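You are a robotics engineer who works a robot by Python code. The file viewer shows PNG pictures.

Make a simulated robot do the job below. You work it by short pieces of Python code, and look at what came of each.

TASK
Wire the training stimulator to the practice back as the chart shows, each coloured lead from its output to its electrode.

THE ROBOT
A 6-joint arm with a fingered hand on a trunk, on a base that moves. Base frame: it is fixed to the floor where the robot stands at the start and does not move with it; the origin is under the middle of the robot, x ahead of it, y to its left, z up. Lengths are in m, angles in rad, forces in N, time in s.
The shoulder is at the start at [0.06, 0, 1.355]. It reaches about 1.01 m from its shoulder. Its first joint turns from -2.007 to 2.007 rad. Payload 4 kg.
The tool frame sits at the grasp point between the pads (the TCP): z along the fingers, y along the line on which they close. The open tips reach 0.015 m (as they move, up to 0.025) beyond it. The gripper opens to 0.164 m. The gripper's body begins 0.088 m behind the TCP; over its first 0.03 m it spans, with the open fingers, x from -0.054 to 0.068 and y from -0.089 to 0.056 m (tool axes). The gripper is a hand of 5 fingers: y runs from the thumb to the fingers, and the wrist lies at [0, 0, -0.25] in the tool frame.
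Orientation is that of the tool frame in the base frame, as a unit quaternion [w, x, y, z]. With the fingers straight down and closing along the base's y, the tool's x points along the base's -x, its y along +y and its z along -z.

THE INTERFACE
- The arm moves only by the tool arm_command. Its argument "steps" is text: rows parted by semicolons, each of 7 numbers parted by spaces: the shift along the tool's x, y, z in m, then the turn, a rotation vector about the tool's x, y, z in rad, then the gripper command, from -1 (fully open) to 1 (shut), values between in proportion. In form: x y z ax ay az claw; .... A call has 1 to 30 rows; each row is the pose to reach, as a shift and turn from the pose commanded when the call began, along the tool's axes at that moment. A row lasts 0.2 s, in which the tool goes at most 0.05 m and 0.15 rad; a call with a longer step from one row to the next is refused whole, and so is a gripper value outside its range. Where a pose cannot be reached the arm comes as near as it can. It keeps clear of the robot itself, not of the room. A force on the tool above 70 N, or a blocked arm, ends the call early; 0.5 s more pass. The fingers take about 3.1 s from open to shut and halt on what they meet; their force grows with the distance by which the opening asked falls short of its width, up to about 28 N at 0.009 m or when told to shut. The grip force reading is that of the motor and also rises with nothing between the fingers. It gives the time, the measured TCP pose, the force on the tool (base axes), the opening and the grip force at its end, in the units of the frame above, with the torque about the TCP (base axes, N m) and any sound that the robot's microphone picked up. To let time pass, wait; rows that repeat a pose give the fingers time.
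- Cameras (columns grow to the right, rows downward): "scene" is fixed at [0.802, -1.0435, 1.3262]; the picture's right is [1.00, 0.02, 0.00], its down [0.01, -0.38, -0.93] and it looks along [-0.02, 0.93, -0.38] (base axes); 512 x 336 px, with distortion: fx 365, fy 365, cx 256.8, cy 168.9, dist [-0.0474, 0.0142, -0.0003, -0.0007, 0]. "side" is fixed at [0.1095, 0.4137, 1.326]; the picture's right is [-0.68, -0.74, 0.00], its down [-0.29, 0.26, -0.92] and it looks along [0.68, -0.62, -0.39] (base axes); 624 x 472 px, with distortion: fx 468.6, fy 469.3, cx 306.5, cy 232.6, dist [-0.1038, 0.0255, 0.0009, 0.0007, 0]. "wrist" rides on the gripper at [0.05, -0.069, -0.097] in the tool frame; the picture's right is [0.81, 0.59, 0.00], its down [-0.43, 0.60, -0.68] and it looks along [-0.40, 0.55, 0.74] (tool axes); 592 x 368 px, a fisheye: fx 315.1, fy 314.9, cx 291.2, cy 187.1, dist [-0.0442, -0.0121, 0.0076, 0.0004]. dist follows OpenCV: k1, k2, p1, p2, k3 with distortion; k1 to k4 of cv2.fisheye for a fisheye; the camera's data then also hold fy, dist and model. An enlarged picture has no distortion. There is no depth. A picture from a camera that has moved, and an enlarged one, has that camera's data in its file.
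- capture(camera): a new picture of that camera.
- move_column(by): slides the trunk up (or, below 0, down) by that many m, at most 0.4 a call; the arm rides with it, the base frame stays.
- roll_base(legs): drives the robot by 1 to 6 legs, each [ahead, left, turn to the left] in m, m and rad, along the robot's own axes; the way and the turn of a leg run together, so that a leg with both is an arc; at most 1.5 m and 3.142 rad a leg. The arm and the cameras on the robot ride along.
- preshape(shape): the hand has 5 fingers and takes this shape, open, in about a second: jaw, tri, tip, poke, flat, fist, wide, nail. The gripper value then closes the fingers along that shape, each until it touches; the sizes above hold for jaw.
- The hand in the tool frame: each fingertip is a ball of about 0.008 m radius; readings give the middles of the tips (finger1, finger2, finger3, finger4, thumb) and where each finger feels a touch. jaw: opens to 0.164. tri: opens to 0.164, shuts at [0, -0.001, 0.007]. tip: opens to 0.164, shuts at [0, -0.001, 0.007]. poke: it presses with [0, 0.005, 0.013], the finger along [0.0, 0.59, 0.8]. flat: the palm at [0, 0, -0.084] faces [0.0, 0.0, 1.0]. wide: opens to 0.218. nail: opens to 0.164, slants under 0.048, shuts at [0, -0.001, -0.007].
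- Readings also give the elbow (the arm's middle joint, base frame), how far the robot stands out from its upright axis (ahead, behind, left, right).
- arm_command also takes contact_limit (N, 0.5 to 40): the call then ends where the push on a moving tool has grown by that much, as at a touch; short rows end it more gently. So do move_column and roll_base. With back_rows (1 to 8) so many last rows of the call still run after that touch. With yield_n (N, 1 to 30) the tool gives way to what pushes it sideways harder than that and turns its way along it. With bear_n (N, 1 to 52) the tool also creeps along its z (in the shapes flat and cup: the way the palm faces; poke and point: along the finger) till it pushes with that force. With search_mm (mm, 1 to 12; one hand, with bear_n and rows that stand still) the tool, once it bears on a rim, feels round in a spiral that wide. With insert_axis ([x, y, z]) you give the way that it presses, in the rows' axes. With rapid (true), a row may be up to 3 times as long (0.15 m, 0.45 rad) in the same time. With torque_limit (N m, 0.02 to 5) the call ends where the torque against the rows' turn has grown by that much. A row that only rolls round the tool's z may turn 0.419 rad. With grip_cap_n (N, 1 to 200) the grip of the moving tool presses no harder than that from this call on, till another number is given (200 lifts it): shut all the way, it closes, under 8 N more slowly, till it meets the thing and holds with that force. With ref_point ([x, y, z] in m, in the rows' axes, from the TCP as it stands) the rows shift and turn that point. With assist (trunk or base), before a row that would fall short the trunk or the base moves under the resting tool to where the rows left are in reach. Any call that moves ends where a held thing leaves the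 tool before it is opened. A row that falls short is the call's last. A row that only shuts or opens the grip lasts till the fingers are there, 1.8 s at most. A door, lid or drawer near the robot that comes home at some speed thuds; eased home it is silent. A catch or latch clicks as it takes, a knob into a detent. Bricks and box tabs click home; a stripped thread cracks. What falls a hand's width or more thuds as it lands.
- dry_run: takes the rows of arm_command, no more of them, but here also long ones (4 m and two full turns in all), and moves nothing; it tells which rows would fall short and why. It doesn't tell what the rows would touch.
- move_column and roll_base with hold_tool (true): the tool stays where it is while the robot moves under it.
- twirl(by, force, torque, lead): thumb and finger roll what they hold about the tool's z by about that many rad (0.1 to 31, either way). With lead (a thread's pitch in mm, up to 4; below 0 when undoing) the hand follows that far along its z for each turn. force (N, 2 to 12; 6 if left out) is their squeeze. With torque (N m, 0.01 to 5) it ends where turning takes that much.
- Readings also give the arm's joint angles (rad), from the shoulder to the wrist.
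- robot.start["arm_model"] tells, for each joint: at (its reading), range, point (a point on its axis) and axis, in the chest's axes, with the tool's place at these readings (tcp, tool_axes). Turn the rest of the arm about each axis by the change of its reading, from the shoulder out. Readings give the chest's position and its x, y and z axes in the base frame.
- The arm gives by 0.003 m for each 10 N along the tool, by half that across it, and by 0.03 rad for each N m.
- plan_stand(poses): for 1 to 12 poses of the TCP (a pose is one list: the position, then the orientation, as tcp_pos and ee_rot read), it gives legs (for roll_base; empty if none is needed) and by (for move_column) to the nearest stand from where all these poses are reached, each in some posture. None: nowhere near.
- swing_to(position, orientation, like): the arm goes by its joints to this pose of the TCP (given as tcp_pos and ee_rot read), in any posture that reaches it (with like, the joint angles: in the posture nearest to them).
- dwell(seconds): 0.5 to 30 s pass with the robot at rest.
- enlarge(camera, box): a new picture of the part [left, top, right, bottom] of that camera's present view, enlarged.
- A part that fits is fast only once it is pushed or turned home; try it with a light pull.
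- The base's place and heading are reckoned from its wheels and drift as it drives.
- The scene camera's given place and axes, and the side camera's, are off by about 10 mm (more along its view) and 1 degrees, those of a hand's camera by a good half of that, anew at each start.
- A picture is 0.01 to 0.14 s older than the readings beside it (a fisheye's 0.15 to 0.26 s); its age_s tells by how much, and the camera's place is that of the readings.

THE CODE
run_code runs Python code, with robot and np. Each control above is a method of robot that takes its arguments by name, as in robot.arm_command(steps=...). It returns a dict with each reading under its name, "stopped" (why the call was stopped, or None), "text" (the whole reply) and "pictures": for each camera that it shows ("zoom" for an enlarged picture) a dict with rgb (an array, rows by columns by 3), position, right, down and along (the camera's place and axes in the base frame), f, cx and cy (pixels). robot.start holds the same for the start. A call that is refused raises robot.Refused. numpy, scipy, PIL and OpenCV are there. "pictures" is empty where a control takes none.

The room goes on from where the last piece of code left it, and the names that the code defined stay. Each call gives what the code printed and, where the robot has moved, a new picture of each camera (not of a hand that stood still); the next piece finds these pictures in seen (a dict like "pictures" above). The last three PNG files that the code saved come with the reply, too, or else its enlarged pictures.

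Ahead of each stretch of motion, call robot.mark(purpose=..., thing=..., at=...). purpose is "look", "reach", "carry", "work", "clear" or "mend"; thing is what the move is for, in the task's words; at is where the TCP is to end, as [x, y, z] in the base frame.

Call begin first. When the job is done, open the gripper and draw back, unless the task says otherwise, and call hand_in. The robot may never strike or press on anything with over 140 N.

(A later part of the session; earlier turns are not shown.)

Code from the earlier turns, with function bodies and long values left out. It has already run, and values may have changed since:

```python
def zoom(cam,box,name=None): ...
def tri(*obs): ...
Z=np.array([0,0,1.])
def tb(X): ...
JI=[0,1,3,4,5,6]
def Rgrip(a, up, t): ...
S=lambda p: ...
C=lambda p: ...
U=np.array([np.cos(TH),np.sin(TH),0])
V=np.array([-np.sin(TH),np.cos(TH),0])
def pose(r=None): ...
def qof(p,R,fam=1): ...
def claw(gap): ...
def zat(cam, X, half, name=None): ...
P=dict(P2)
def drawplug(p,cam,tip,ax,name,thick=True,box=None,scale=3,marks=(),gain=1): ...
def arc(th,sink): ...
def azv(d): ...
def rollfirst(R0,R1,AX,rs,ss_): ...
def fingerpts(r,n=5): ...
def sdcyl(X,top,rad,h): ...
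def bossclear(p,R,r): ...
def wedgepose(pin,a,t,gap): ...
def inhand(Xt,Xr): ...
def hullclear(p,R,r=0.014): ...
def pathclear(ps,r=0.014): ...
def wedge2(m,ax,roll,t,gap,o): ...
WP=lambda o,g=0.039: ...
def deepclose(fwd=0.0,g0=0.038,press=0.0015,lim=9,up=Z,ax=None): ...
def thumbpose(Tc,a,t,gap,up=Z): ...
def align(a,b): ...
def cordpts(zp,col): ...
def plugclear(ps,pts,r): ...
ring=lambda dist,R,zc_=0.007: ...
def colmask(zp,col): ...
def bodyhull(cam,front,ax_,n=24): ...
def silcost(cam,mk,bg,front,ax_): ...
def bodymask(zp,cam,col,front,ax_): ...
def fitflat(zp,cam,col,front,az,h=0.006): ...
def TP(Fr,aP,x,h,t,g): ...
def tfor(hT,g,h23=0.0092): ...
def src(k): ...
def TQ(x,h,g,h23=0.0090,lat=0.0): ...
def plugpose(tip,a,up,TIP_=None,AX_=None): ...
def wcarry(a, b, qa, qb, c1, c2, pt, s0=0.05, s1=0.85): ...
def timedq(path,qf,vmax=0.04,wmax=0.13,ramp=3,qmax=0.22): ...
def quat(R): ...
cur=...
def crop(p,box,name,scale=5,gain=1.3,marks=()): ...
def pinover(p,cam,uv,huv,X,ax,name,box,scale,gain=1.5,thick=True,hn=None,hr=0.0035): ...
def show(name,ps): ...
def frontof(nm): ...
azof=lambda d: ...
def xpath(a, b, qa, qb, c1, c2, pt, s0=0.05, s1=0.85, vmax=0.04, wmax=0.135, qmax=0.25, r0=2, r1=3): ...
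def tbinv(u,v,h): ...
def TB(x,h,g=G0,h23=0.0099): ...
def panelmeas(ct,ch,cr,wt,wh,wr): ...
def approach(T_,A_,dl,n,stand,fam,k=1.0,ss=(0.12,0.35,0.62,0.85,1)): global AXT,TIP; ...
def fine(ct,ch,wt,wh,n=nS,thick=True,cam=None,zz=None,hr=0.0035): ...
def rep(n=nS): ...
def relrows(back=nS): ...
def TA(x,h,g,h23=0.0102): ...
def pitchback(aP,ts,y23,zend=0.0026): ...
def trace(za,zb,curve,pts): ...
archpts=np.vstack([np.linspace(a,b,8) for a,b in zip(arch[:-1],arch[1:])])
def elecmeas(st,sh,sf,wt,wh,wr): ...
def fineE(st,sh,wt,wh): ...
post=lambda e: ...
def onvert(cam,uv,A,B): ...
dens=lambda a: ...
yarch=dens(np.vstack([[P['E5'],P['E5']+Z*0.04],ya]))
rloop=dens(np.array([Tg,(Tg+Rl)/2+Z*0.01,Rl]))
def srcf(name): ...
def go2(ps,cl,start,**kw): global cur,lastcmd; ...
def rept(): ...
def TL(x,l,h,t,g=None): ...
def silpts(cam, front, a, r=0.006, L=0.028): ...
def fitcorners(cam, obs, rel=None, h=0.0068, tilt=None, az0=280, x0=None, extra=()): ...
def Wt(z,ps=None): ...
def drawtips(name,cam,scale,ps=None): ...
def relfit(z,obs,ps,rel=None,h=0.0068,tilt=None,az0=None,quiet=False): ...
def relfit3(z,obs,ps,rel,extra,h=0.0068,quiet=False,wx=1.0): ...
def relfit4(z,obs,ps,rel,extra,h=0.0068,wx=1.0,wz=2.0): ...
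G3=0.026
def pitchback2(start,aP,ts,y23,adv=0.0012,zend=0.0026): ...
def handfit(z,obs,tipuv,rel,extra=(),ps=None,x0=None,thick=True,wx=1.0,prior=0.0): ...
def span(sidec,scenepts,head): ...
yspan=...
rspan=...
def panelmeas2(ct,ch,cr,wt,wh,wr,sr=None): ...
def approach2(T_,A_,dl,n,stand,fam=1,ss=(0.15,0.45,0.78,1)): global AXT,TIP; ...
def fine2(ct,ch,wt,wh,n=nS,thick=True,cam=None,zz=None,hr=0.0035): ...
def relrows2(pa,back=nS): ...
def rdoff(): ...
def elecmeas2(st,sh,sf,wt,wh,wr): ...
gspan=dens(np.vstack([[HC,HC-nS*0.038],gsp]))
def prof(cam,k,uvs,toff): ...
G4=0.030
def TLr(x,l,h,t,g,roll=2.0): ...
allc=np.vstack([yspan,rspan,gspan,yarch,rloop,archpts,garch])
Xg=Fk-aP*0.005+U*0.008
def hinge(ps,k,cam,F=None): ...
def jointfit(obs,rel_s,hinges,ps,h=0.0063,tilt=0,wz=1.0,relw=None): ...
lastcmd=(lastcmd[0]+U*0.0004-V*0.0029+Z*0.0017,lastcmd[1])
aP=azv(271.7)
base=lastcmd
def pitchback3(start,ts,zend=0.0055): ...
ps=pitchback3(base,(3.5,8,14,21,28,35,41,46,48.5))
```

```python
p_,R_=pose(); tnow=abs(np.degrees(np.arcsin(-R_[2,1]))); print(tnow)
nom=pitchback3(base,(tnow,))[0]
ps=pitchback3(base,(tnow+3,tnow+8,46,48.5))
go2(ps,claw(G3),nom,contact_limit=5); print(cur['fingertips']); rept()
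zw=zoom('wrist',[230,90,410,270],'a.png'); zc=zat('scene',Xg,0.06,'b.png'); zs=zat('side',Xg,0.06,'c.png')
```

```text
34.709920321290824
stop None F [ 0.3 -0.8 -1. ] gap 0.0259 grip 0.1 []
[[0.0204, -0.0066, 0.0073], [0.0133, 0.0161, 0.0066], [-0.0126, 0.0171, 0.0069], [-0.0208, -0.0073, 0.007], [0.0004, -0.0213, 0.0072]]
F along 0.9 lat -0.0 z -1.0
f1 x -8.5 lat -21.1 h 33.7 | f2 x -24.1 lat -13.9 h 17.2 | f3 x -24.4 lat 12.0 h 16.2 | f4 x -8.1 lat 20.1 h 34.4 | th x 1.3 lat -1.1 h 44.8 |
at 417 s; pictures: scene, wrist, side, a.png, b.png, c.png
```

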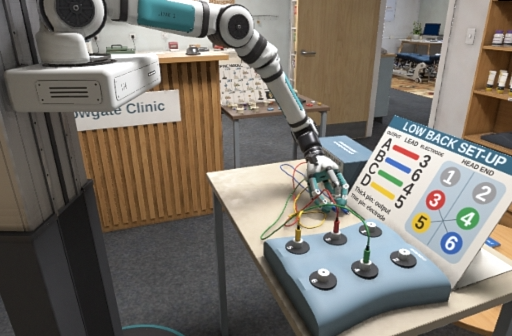

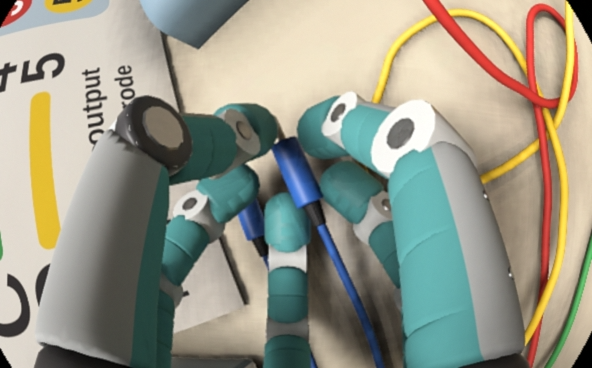

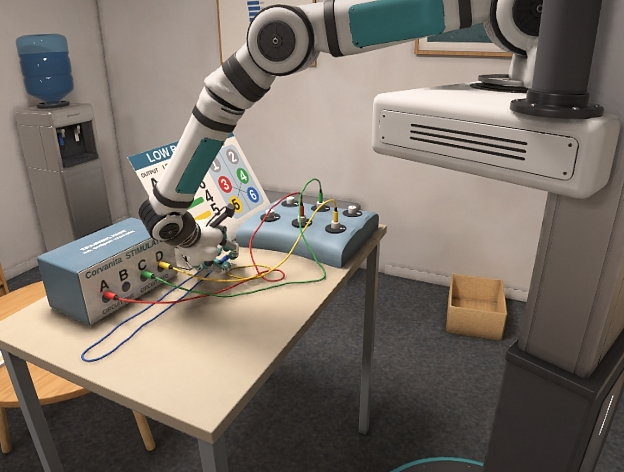

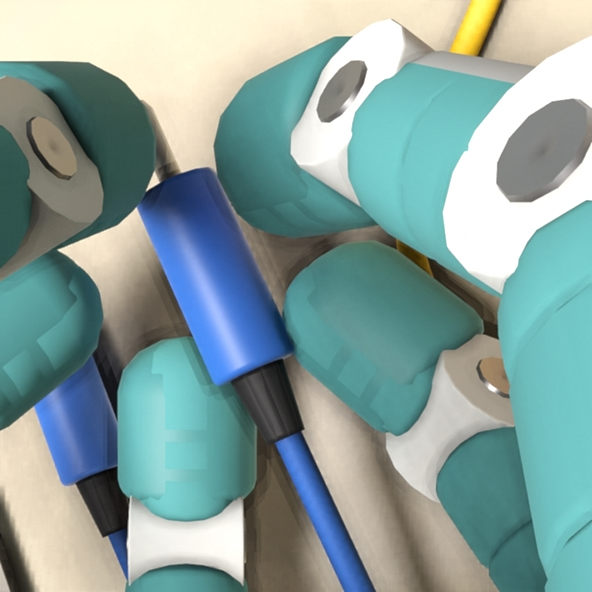

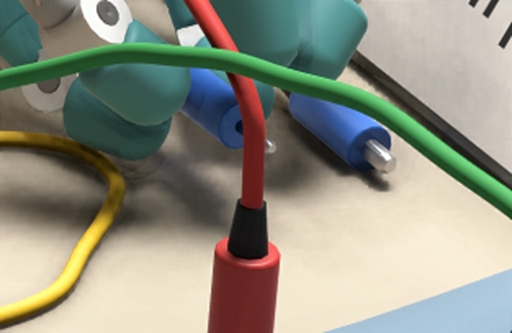

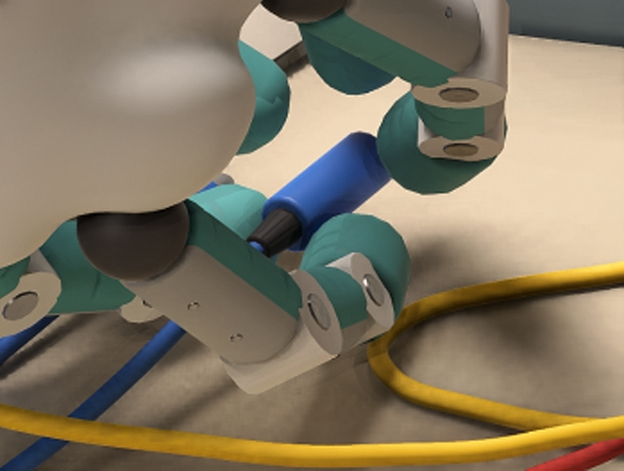

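```python
p_,R_=lastcmd
robot.mark(purpose='carry',thing='blue lead, thin pin to electrode 6',at=list(map(float,P['E6']+Z*0.05)))
hs=(0.0,0.0005,0.0015,0.003,0.006,0.010,0.015,0.02,0.024); gs=(0.0225,0.019,0.015,0.011,0.007,0.003,0,0,0)
go2([(p_+Z*h,R_) for h in hs],[claw(g) for g in gs],lastcmd,grip_cap_n=6); print(cur['fingertips'])
Xm=lastcmd[0]+lastcmd[1]@np.array([0,0,0.012])
zw=zoom('wrist',[230,90,410,270],'a.png'); zc=zat('scene',Xm,0.05,'b.png'); zs=zat('side',Xm,0.05,'c.png')
```

```text
stop None F [ 0.6 -0.1 -0.4] gap 0.0236 grip 6.1 ['touch: [[0.0065, -0.0011, 0.0052], [0.0064, 0.0093, 0.0027], [-0.0055, 0.0088, 0.0029], [-0.0059, -0.0011, 0.0051], [0.0017, -0.0088, 0.0058]]']
[[0.0117, -0.004, 0.0029], [0.011, 0.0113, 0.0041], [-0.0108, 0.0103, 0.0044], [-0.0119, -0.0039, 0.0029], [0.0, -0.0143, 0.0045]]
at 420 s; pictures: scene, wrist, side, a.png, b.png, c.png
```

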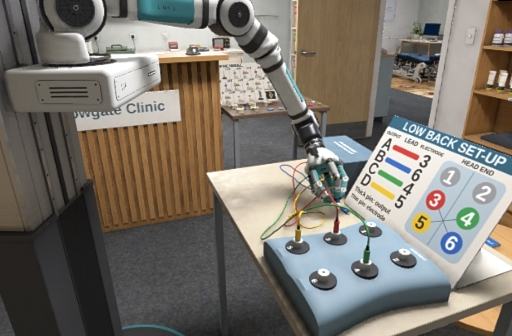

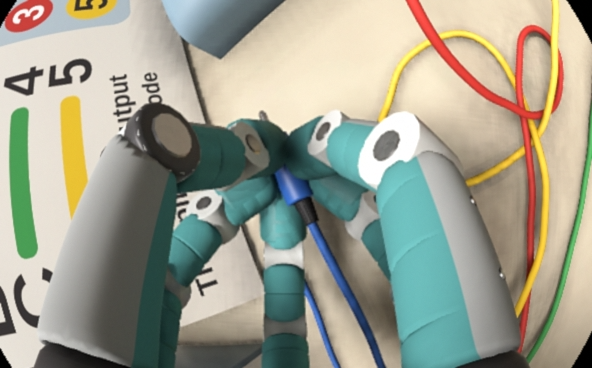

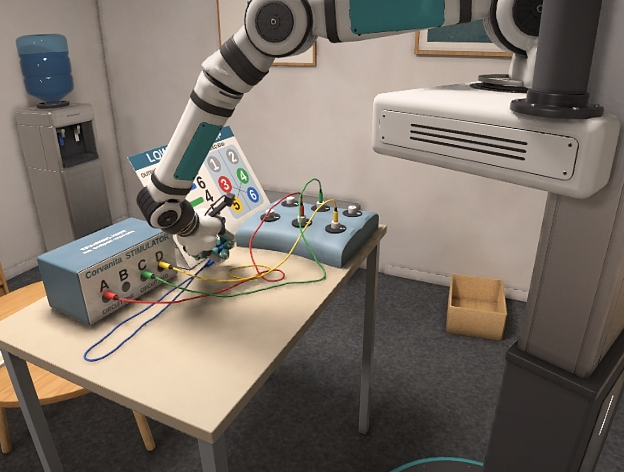

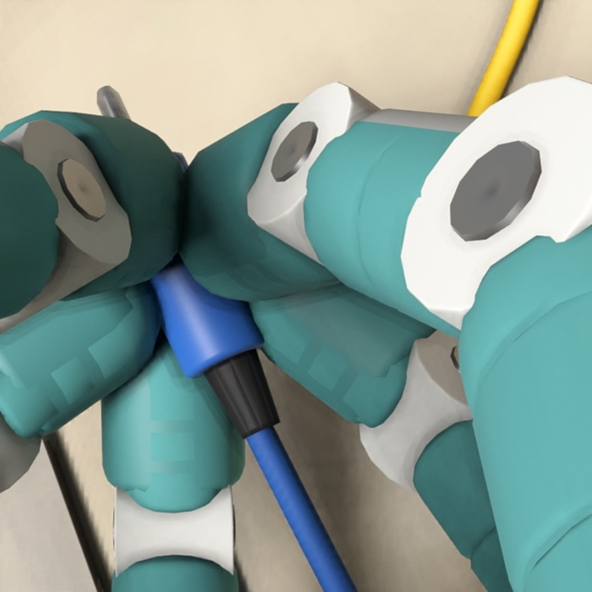

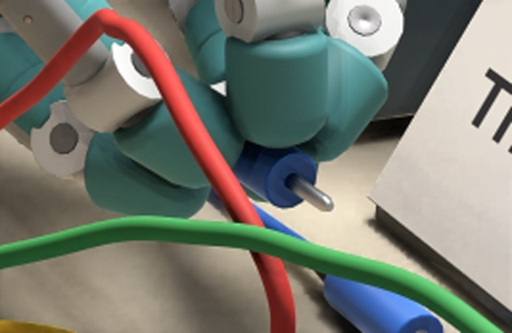

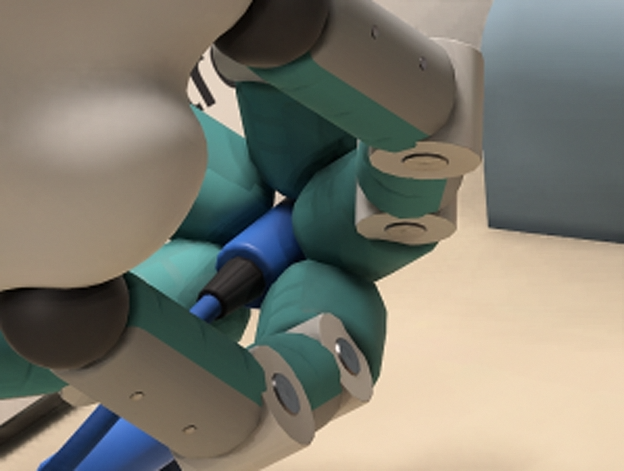

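```python
psC=(lastcmd[0]+U*0.0008+V*0.001-Z*0.0014,lastcmd[1]); rdoff()
TIP,AXT,fr,a,cam=handfit(zw,[None,None,(263,343),(186,374)],(106,91),(261,430),[(C(zc),0.0135,(329,207)),(C(zc),0.0,(292,181)),(S(zs),-0.037,(211,302))],ps=psC,thick=False)
Xa=tbinv(0.73,-0.66,0.08); za=zat('side',Xa,0.2,'a.png'); zb=zat('scene',Xa,0.2,'b.png')
```

```text
reading-cmd [ 0.0026  0.0018 -0.0013] cam-cmd [ 0.0017  0.0007 -0.0037]
front [-0.5 -9.4 19.1] t 44.8 yaw 0.8 rms 2.1 [ 5. -2. -2.  4.  1. -0. -4. -1.  1. -1.  1. -0.  1.  1. -0.]
TIP [-0.0003 -0.0189  0.0287] AX [ 0.014 -0.709  0.705] world elev 3.7
   f1 behind front 15.1  lateral 12.4  above 7.7  dist 14.6
   f2 behind front 25.1  lateral 11.8  above -3.9  dist 12.5
   f3 behind front 24.5  lateral -10.0  above -3.4  dist 10.5
   f4 behind front 15.5  lateral -11.2  above 7.7  dist 13.6
   th behind front 6.8  lateral 0.6  above 13.9  dist 13.9
at 420 s; pictures: a.png, b.png
```

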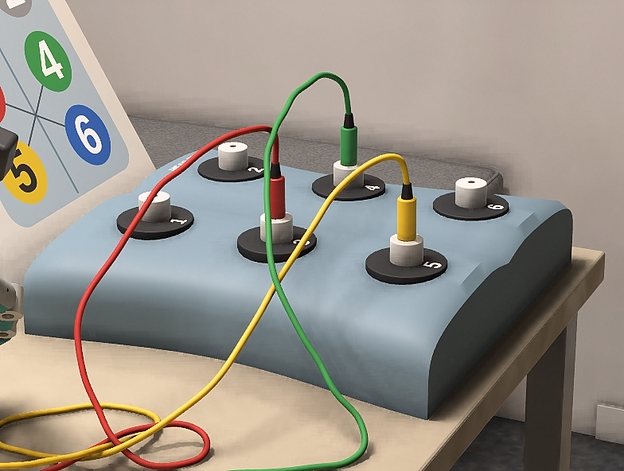

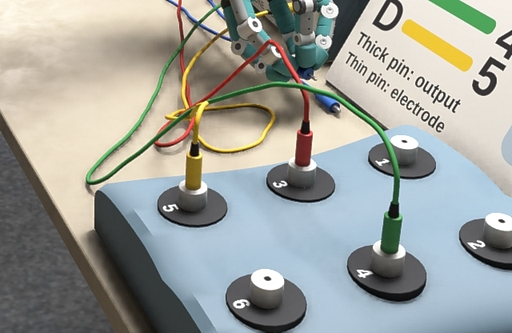

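```python
ga=trace(za,zb,[(348,112),(345,88),(335,76),(320,75),(300,87),(280,115),(269,160),(268,230),(277,290),(300,335),(330,385),(358,420),(365,445),(355,462)],[(397,190),(393,150),(375,118),(340,95),(300,85),(260,85),(220,97),(180,120),(140,150),(105,175)])
garch=dens(np.vstack([[P['E4'],P['E4']+Z*0.04],ga]))
allc=np.vstack([yspan,rspan,gspan,yarch,rloop,archpts,garch])
lastcmd=(lastcmd[0]+U*0.0018+V*0.0012-Z*0.002,lastcmd[1])
TIP=np.array([0.0008,-0.0198,0.028]); AXT=np.array([0.02,-np.cos(np.radians(45)),np.sin(np.radians(45))]); AXT/=np.linalg.norm(AXT)
H6,res=tri((S(za),(471,180)),(C(zb),(267,279))); print(tb(H6).round(4),res,tb(P['E6']).round(4)); H6=P['E6']
for az in (215,229,240):
    pb=plugpose(H6-Z*0.0135,-Z,azv(az)); show('E6 up%d'%az,pb); print('   clear',plugclear([pb],allc,0.013),plugclear([pb],allc,0.031))
pa=lastcmd; pb=plugpose(H6+Z*0.016,-Z,azv(229)); qa=qof(*pa,1); qb=qof(*pb,1); print(qa[JI].round(2),qb[JI].round(2))
ps,Q=xpath(pa,pb,qa,qb,Z*0.20-U*0.045-V*0.01,Z*0.19+V*0.06+U*0.02,TIP,0.08,0.92,vmax=0.04,wmax=0.14,r0=1,r1=2)
pc=plugclear(ps,allc,0.013)
for (p,R),q,c in zip(ps,Q,pc): print(tb(p+R@TIP).round(3),'ax',np.round([R@AXT@U,R@AXT@V,R@AXT@Z],2),q[JI].round(2),hullclear(p,R),c,round(float(np.linalg.norm(allc-(p+R@TIP),axis=1).min()),3),'need %.2f'%np.linalg.norm(p-tbinv(0.88,-0.36,0.01)))
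```

```text
[ 0.763 -0.79   0.131] 0.0; [ 0.767 -0.776  0.153] 0.0001; [ 0.777 -0.74   0.155] 0.0015; [ 0.764 -0.714  0.163] 0.0009; [ 0.759 -0.671  0.151] 0.0; [ 0.716 -0.684  0.166] 0.0001; [ 0.731 -0.597  0.108] 0.0003; [ 0.708 -0.569  0.075] 0.0002; [ 0.678 -0.555  0.044] 0.0; [ 0.649 -0.545  0.019] 0.0002; 
[ 0.6676 -0.7905  0.0844] [0.0004870967933819901, 0.00048709679338200453] [ 0.6673 -0.7897  0.0845]
E6 up215        [ 0.72  1.21  1.55  1.12  0.9  -2.68] m0.32  [ 0.72  1.21  1.55 -2.02 -0.9   0.46] m0.52 {'E6': -0.0011, 'D6': 0.0148}
   clear [0.066] [0.055]
E6 up229        [ 0.7   1.28  1.38  0.89  1.04 -2.63] m0.37  [ 0.7   1.28  1.38 -2.25 -1.04  0.51] m0.38 {'E6': -0.0011, 'D6': 0.0148}
   clear [0.063] [0.051]
E6 up240        [ 0.67  1.34  1.23  0.74  1.16 -2.63] m0.26  [ 0.67  1.34  1.23 -2.4  -1.16  0.51] m0.26 {'E6': -0.0011, 'D6': 0.0148}
   clear [0.061] [0.05]
[-0.59  1.5   1.05 -1.    1.07 -0.67] [ 0.7   1.2   1.44  0.88  1.05 -2.62]
[ 0.875 -0.515  0.074] ax [ 0.01 -1.    0.06] [-0.59  1.44  1.12 -1.    1.07 -0.67] {} 0.047 0.129 need 0.14
[ 0.863 -0.522  0.111] ax [-0.01 -1.    0.05] [-0.58  1.33  1.25 -0.97  1.07 -0.69] {} 0.079 0.117 need 0.17
[ 0.849 -0.534  0.144] ax [-0.06 -1.   -0.02] [-0.53  1.21  1.32 -0.86  1.07 -0.81] {} 0.092 0.106 need 0.20
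[ 0.833 -0.55   0.17 ] ax [-0.13 -0.98 -0.12] [-0.47  1.12  1.38 -0.72  1.07 -0.95] {} 0.092 0.096 need 0.24
[ 0.818 -0.566  0.189] ax [-0.2  -0.95 -0.22] [-0.39  1.04  1.41 -0.59  1.07 -1.09] {} 0.09 0.089 need 0.27
[ 0.804 -0.582  0.202] ax [-0.27 -0.9  -0.33] [-0.32  0.99  1.43 -0.46  1.06 -1.22] {} 0.09 0.086 need 0.29
[ 0.791 -0.598  0.212] ax [-0.32 -0.84 -0.44] [-0.23  0.94  1.45 -0.33  1.06 -1.36] {} 0.09 0.082 need 0.32
[ 0.778 -0.614  0.219] ax [-0.36 -0.76 -0.55] [-0.14  0.9   1.47 -0.2   1.06 -1.49] {} 0.085 0.076 need 0.34
[ 0.766 -0.631  0.224] ax [-0.38 -0.66 -0.64] [-0.05  0.88  1.49 -0.08  1.06 -1.62] {} 0.081 0.073 need 0.36
[ 0.754 -0.647  0.225] ax [-0.39 -0.56 -0.73] [ 0.05  0.86  1.51  0.05  1.06 -1.76] {} 0.08 0.072 need 0.38
[ 0.742 -0.664  0.225] ax [-0.37 -0.45 -0.81] [ 0.14  0.85  1.52  0.18  1.06 -1.89] {} 0.075 0.067 need 0.40
[ 0.73  -0.681  0.222] ax [-0.34 -0.35 -0.87] [ 0.24  0.86  1.54  0.3   1.05 -2.02] {} 0.067 0.058 need 0.42
[ 0.718 -0.698  0.216] ax [-0.29 -0.25 -0.93] [ 0.34  0.87  1.56  0.42  1.05 -2.14] {} 0.061 0.052 need 0.44
[ 0.707 -0.716  0.206] ax [-0.22 -0.16 -0.96] [ 0.43  0.9   1.57  0.55  1.05 -2.27] {} 0.06 0.052 need 0.46
[ 0.695 -0.735  0.191] ax [-0.14 -0.09 -0.99] [ 0.52  0.94  1.58  0.67  1.05 -2.4 ] {} 0.061 0.061 need 0.47
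[ 0.683 -0.756  0.168] ax [-0.05 -0.03 -1.  ] [ 0.61  1.01  1.57  0.8   1.05 -2.53] {} 0.066 0.079 need 0.49
[ 0.673 -0.775  0.137] ax [ 0.   -0.01 -1.  ] [ 0.68  1.1   1.53  0.88  1.05 -2.62] {} 0.073 0.091 need 0.50
[ 0.669 -0.786  0.113] ax [ 0. -0. -1.] [ 0.69  1.17  1.47  0.88  1.05 -2.62] {} 0.07 0.094 need 0.50
[ 0.667 -0.79   0.1  ] ax [-0. -0. -1.] [ 0.7   1.2   1.44  0.88  1.05 -2.62] {} 0.069 0.095 need 0.50
at 420 s; pictures: none, as the robot has not moved
```

```python
robot.mark(purpose='carry',thing='blue lead, thin pin to electrode 6',at=list(map(float,pb[0])))
go2(ps,1.0,lastcmd,grip_cap_n=8.5); print(cur['fingertips'])
zw=zoom('wrist',[220,50,400,230],'a.png')
zs=zat('side',H6+Z*0.03,0.065,'b.png')
za=zat('side',tbinv(0.82,-0.47,0.05),0.25,'c.png')
```

```text
stop None F [-0.6 -0.7 -0.2] gap 0.0223 grip 8.4 ['touch: [[0.0059, -0.0023, 0.0033], [0.0059, 0.0077, 0.0034], [-0.0055, 0.0079, 0.0032], [-0.0072, -0.0019, 0.0038], -]']
[[0.0098, -0.0034, 0.0017], [0.0105, 0.0104, 0.0038], [-0.0108, 0.0103, 0.0044], [-0.0112, -0.0035, 0.0034], [0.0002, -0.0134, 0.0026]]
at 424 s; pictures: scene, wrist, side, a.png, b.png, c.png
```

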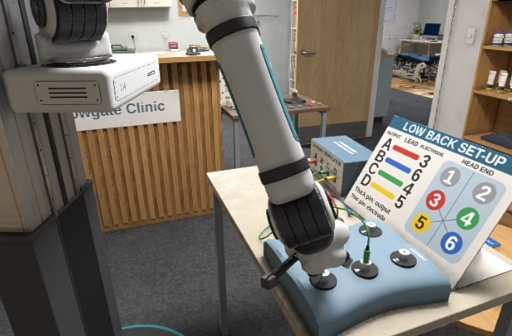

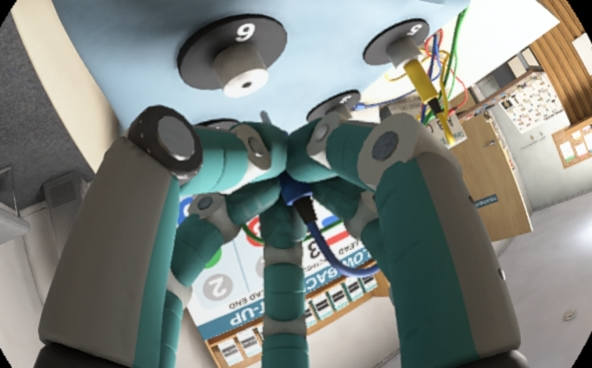

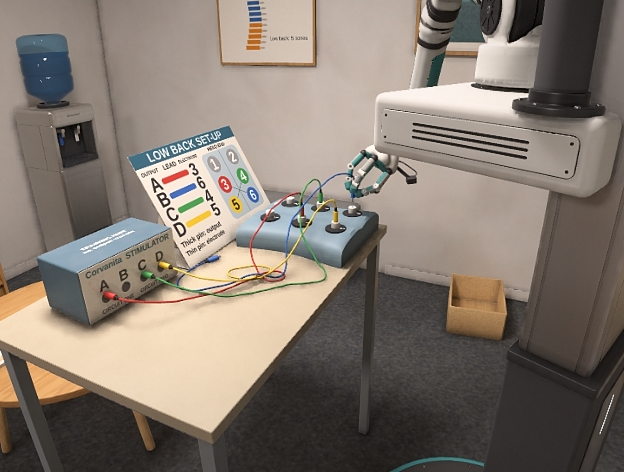

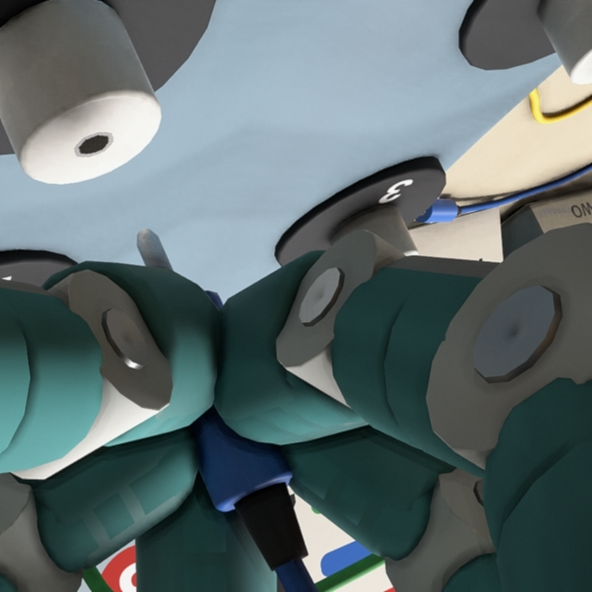

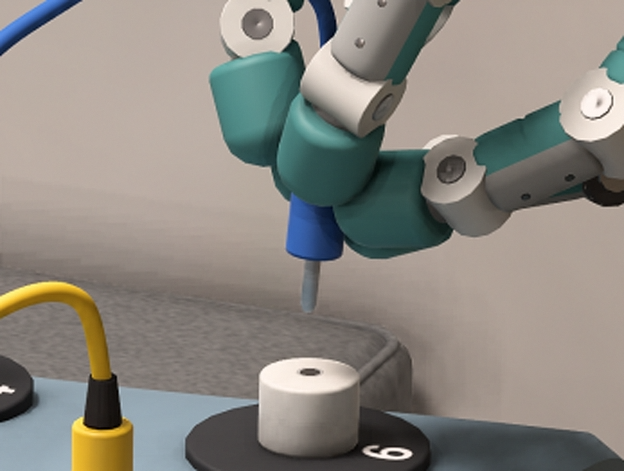

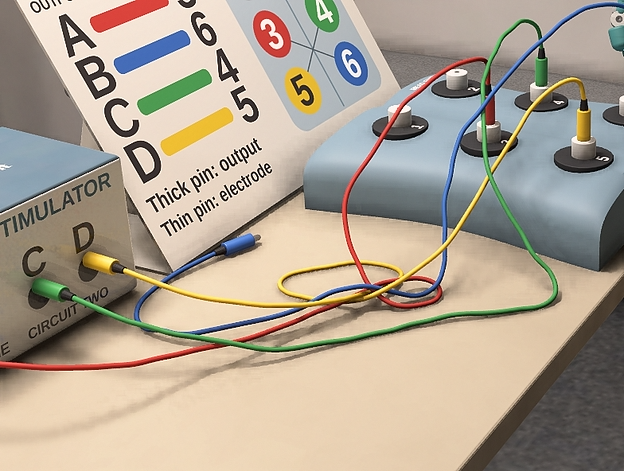

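```python
T_,A_,dl=elecmeas2((309,312),(310,372),(318,200),(144,233),(93,144),(288,560))
p,R=lastcmd; drawplug(zs,S(zs),p+R@T_,R@A_,'a.png',thick=False,scale=1.5); drawplug(zw,Wt(zw,lastcmd),p+R@T_,R@A_,'b.png',thick=False,scale=1.5)
rdoff()
```

```text
tip [ 0.6684 -0.789   0.099 ] [0.0017 0.0017]
hole [ 0.6684 -0.7908  0.0843] [0.0014 0.0014]
axis uvz [ 0.046  0.019 -0.999] planes at 83 deg
TIP [ 0.0005 -0.0199  0.0299] AX [-0.002 -0.675  0.738] t 47.5
resid mm [np.float64(0.31), np.float64(0.17)] sd mm [0.3544 0.3121 0.294 ]
offset uvz [-0.0001 -0.0019 -0.0147]
reading-cmd [-0.002  -0.     -0.0024] cam-cmd [-0.0011 -0.0004 -0.0028]
at 424 s; pictures: a.png, b.png
```

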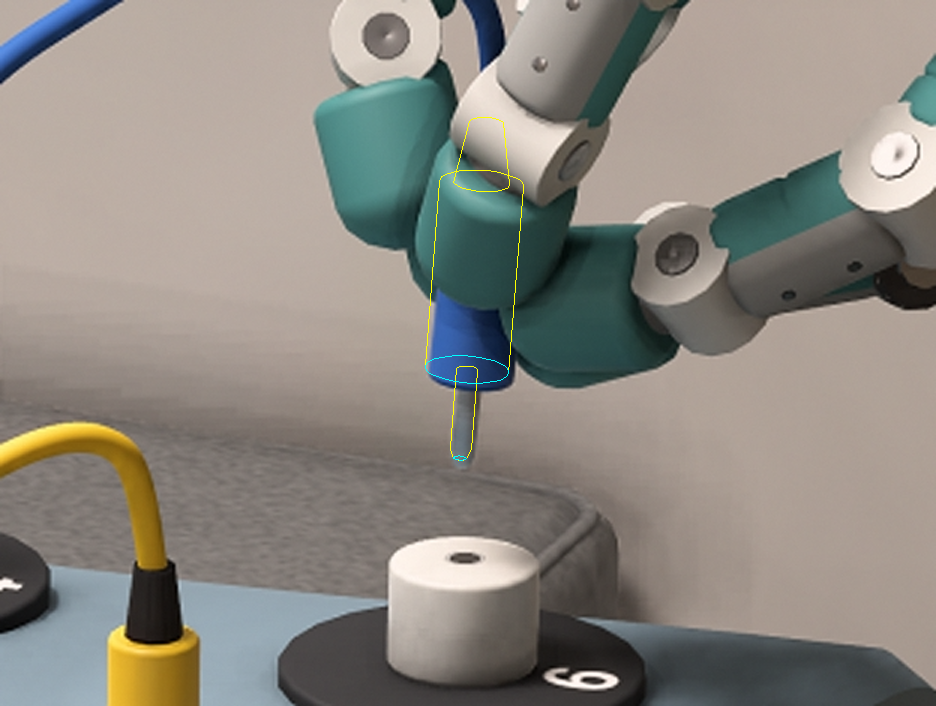

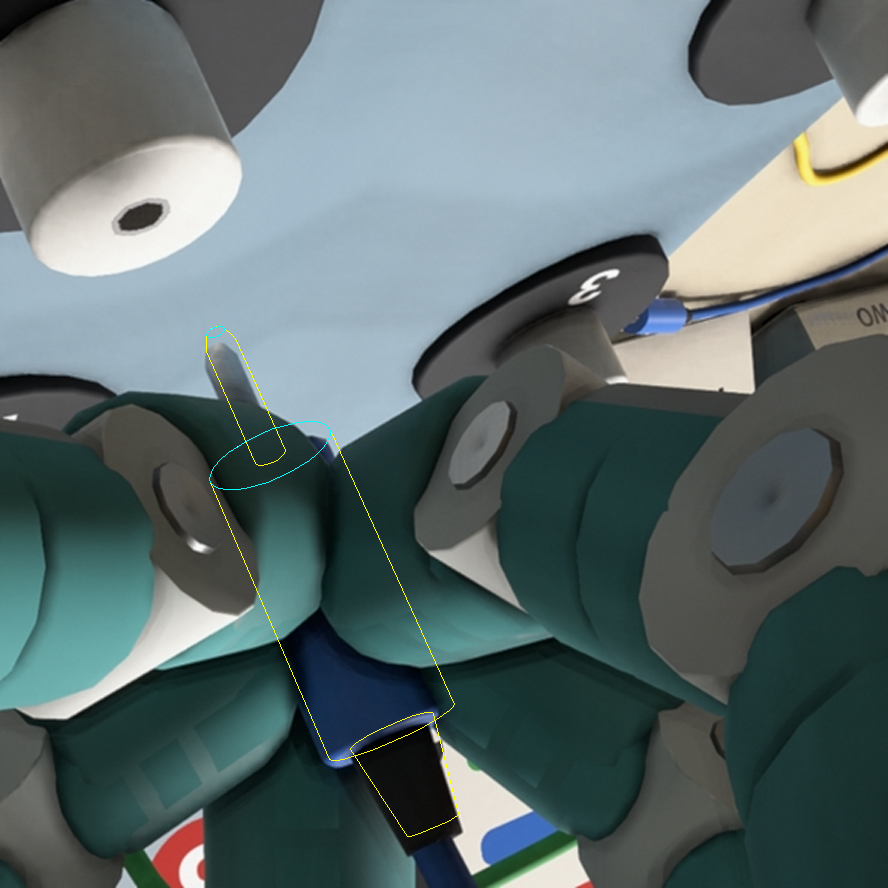

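```python
lastcmd=(lastcmd[0]-U*0.001-Z*0.0027,lastcmd[1])
T_,A_,dl=elecmeas2((309,312),(310,372),(318,200),(144,233),(93,144),(288,560))
ps=approach2(T_,A_,dl,-Z,0.0035,ss=(0.2,0.55,0.85,1))
go2(ps,1.0,lastcmd)
zw=zoom('wrist',[230,70,350,190],'a.png')
zs=zat('side',H6+Z*0.012,0.035,'b.png')
```

```text
tip [ 0.6679 -0.7892  0.0976] [0.0003 0.0003]
hole [ 0.6679 -0.7911  0.083 ] [0. 0.]
axis uvz [ 0.046  0.019 -0.999] planes at 83 deg
TIP [-0.0001 -0.0189  0.0291] AX [-0.002 -0.675  0.738] t 47.5
resid mm [np.float64(0.3), np.float64(0.17)] sd mm [0.3544 0.3121 0.294 ]
offset uvz [-0.0001 -0.0019 -0.0147]
{'E6': 0.0144} [ 0.68  1.22  0.    1.42  0.85  1.   -2.58] turn 2.8
stop None F [0.4 0.6 0. ] gap 0.0228 grip 8.2 ['touch: [[0.0065, -0.0022, 0.0043], [0.0064, 0.0086, 0.0027], [-0.0059, 0.008, 0.0027], [-0.0063, -0.0011, 0.0042], -]']
at 426 s; pictures: scene, wrist, side, a.png, b.png
```

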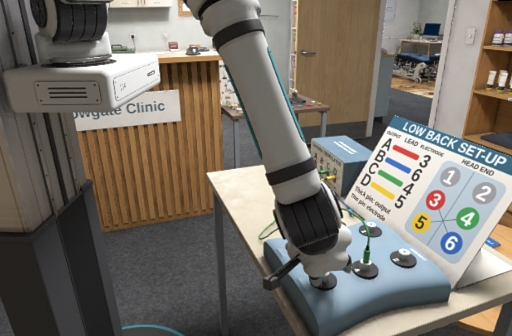

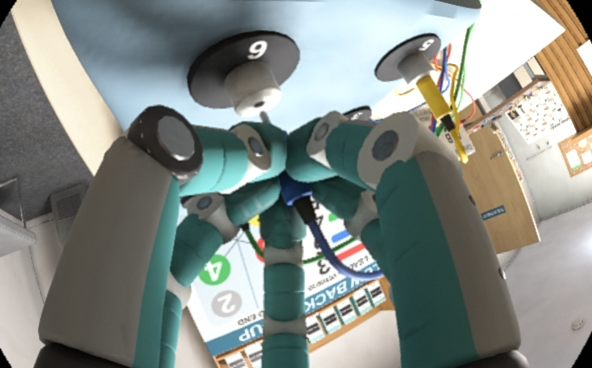

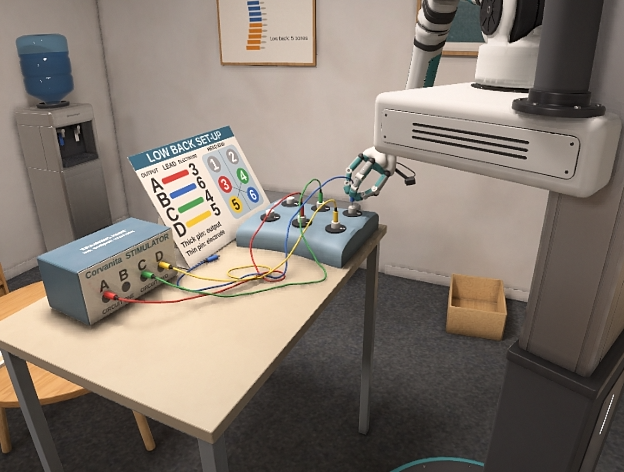

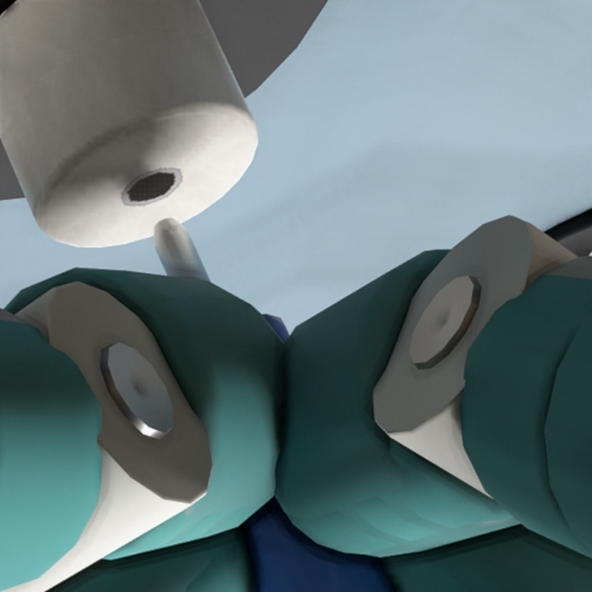

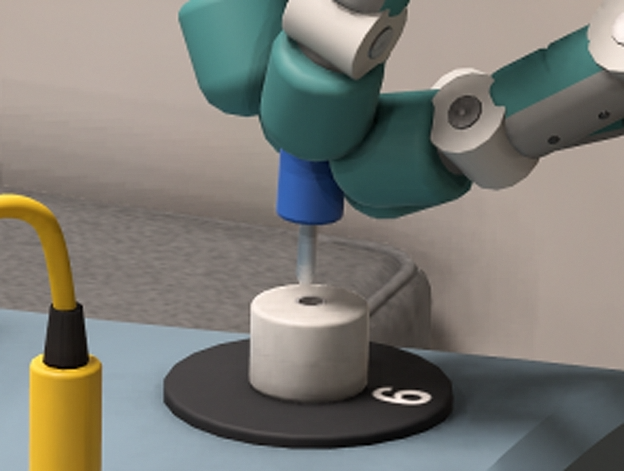

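```python
dl=fine2((306.3,286),(312,301),(165,224),(151.5,187),-Z,False,S(zs),zs,0.0027); print('uvz',np.round([dl@U,dl@V,dl@Z],4))
```

```text
resid mm [np.float64(0.21), np.float64(0.1)] sd mm [0.5193 0.4392 0.4128]
offset [-0.0011 -0.0004 -0.0031]
uvz [-0.0012 -0.0003 -0.0031]
at 426 s; pictures: a.png, b.png
```

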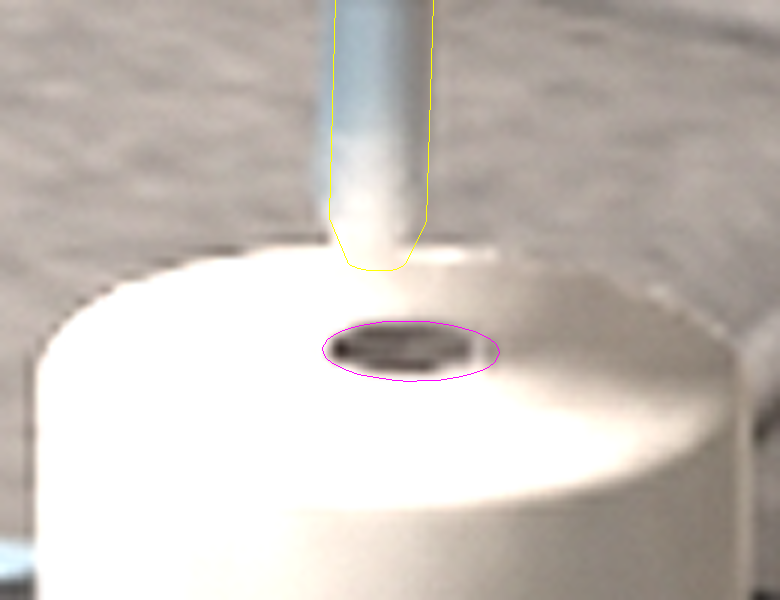

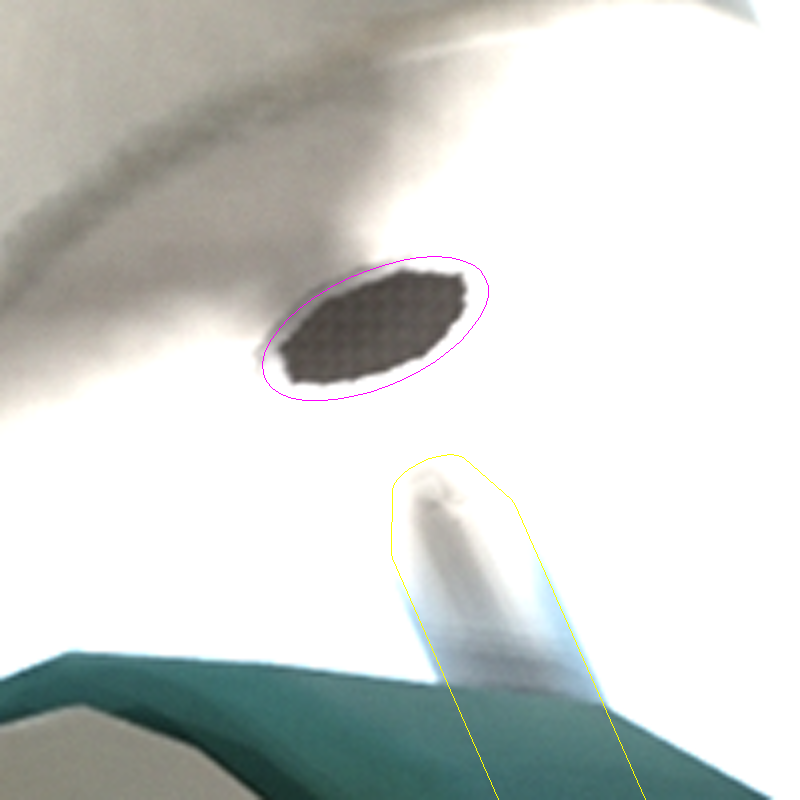

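```python
p0,R0=lastcmd; off=dl-Z*dl[2]; D0=-dl[2]
robot.mark(purpose='work',thing='blue lead, thin pin into electrode 6',at=list(map(float,p0+dl-Z*0.0135)))
ps=[(p0+off-Z*(D0+d),R0) for d in (-0.0028,-0.0016,0.0,0.002,0.004,0.006,0.008,0.0095,0.011,0.0125)]
go2(ps,1.0,lastcmd,contact_limit=4.5); rep(-Z)
zw=zoom('wrist',[230,70,350,190],'a.png'); zs=zat('side',H6+Z*0.012,0.035,'b.png')
```

```text
stop stopped in row 10: the force on the tool changed by as much as was asked; the commanded pose now lies on the row's line, as far along as the tool got F [ 0.8 -0.3 -0.3] gap 0.0228 grip 8.4 ['touch: [[0.0071, -0.002, 0.0038], [0.0061, 0.0087, 0.0029], [-0.0053, 0.0078, 0.0028], [-0.0078, -0.0019, 0.0041], -]']
moved [-0.0007  0.0001 -0.0105] depth 0.0074 F [ 0.7 -0.5 -0.3]
at 428 s; pictures: scene, wrist, side, a.png, b.png
```

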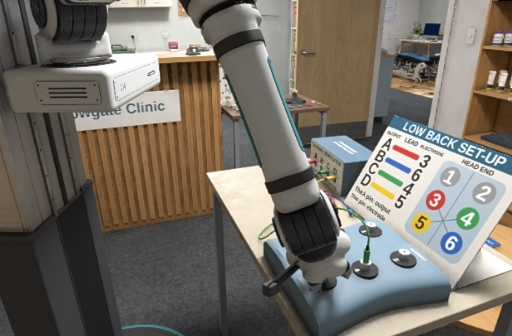

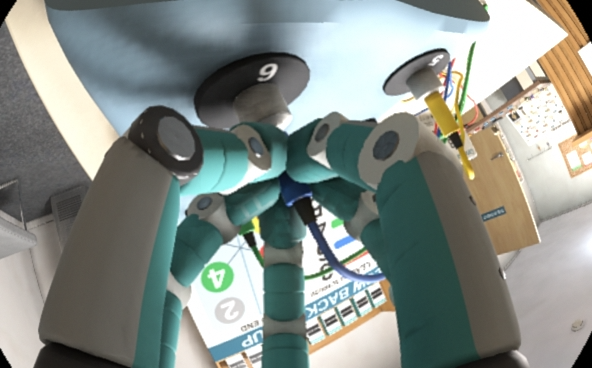

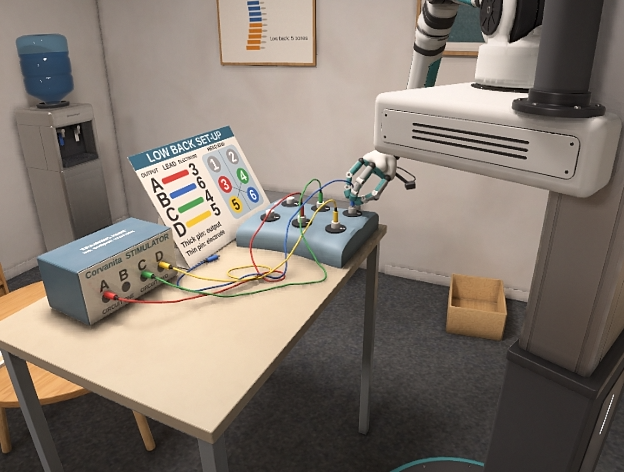

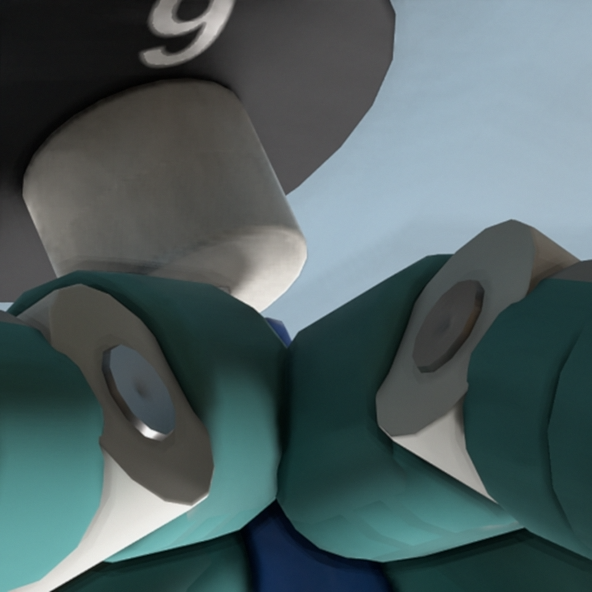

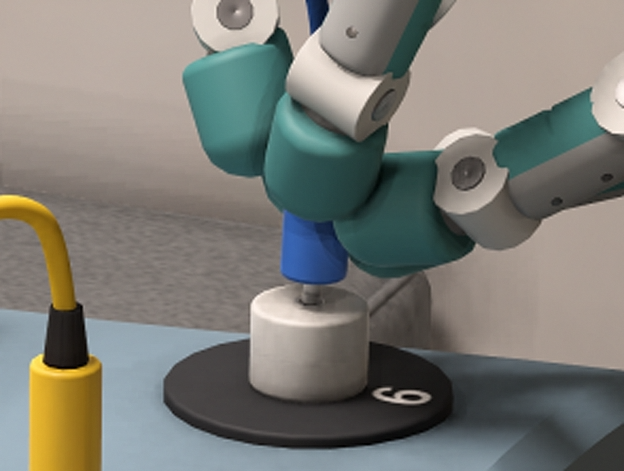

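```python
st=(p0+off-Z*(D0+0.0083),R0)
ps=[(st[0]-Z*d,R0) for d in (0.0005,0.002,0.0035,0.005,0.0065,0.008,0.0095,0.0108,0.012)]
go2(ps,1.0,st,contact_limit=18,grip_cap_n=14); rep(-Z)
zw=zoom('wrist',[230,70,350,190],'a.png'); zs=zat('side',H6+Z*0.012,0.035,'b.png')
```

```text
stop None F [-0.1  1.3 12.8] gap 0.0224 grip 13.6 ['touch: [[0.0068, -0.0011, 0.003], [0.0056, 0.0082, 0.0027], [-0.0062, 0.0087, 0.0019], [-0.0058, -0.0008, 0.0034], -]', 'heard: snap']
moved [ 0.     -0.0008 -0.0173] depth 0.0142 F [ 0.3  1.3 12.8]
at 431 s; pictures: scene, wrist, side, a.png, b.png
```

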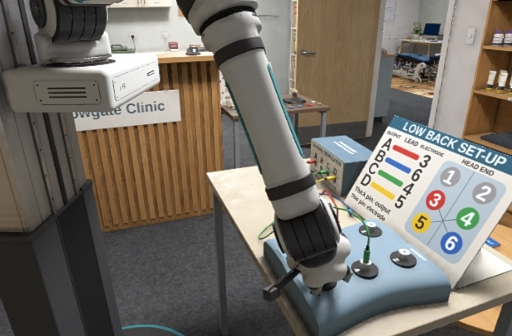

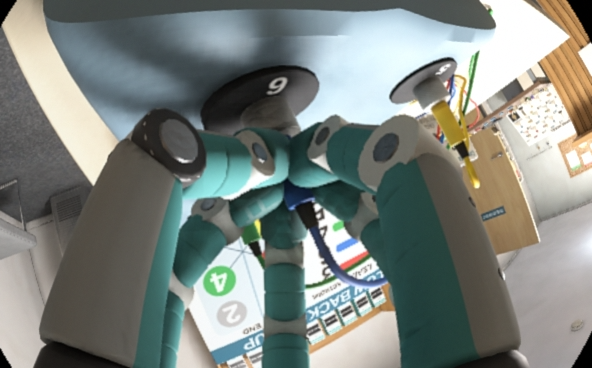

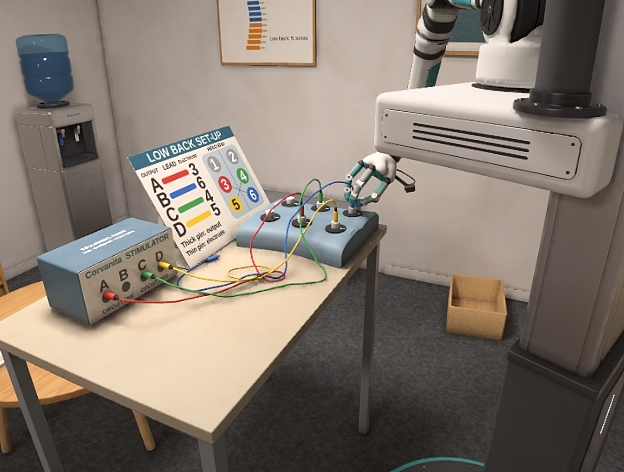

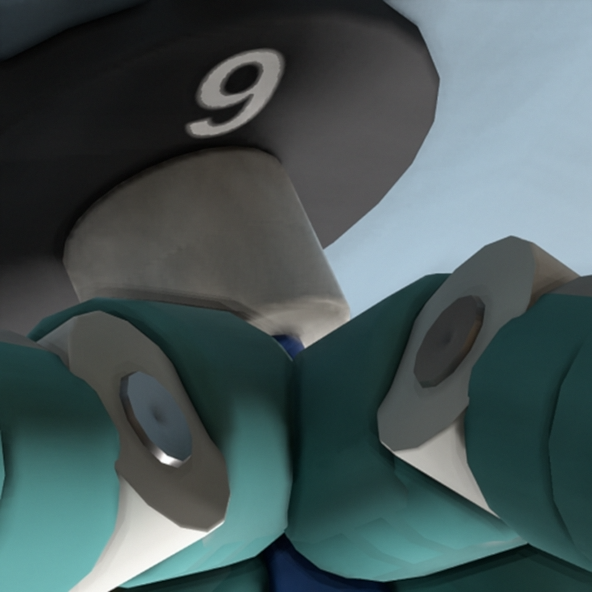

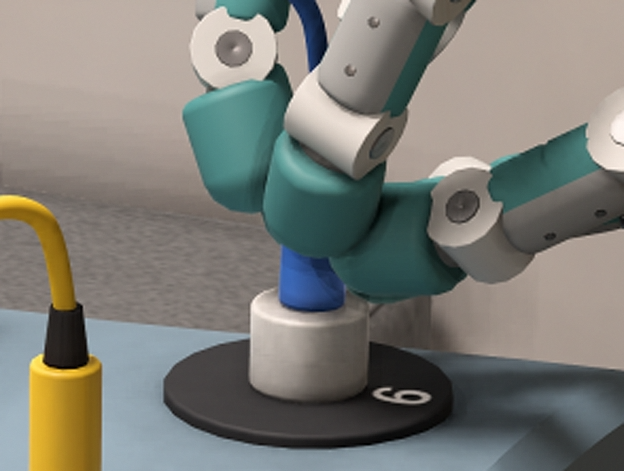

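```python
p2,R2=lastcmd
ps=[(p2+Z*d,R2) for d in (0.003,0.0055,0.0072,0.0086,0.0086,0.0086)]
go2(ps,1.0,lastcmd,contact_limit=21); rep(-Z)
ze=zat('side',H6+Z*0.012,0.035,'a.png')
Xa=tbinv(0.9,-0.46,0.01); zs=zat('side',Xa,0.09,'b.png'); zw=zoom('wrist',[400,20,500,120],'c.png')
```

```text
stop None F [ 2.8 -1.1 -4.3] gap 0.0224 grip 14.1 ['touch: [[0.0061, -0.0016, 0.0031], [0.0059, 0.0065, 0.0027], [-0.0057, 0.0075, 0.0017], [-0.0059, -0.0013, 0.0031], -]']
moved [-0.0016 -0.0006 -0.0158] depth 0.0127 F [ 2.4 -1.9 -4.3]
at 432 s; pictures: scene, wrist, side, a.png, b.png, c.png
```

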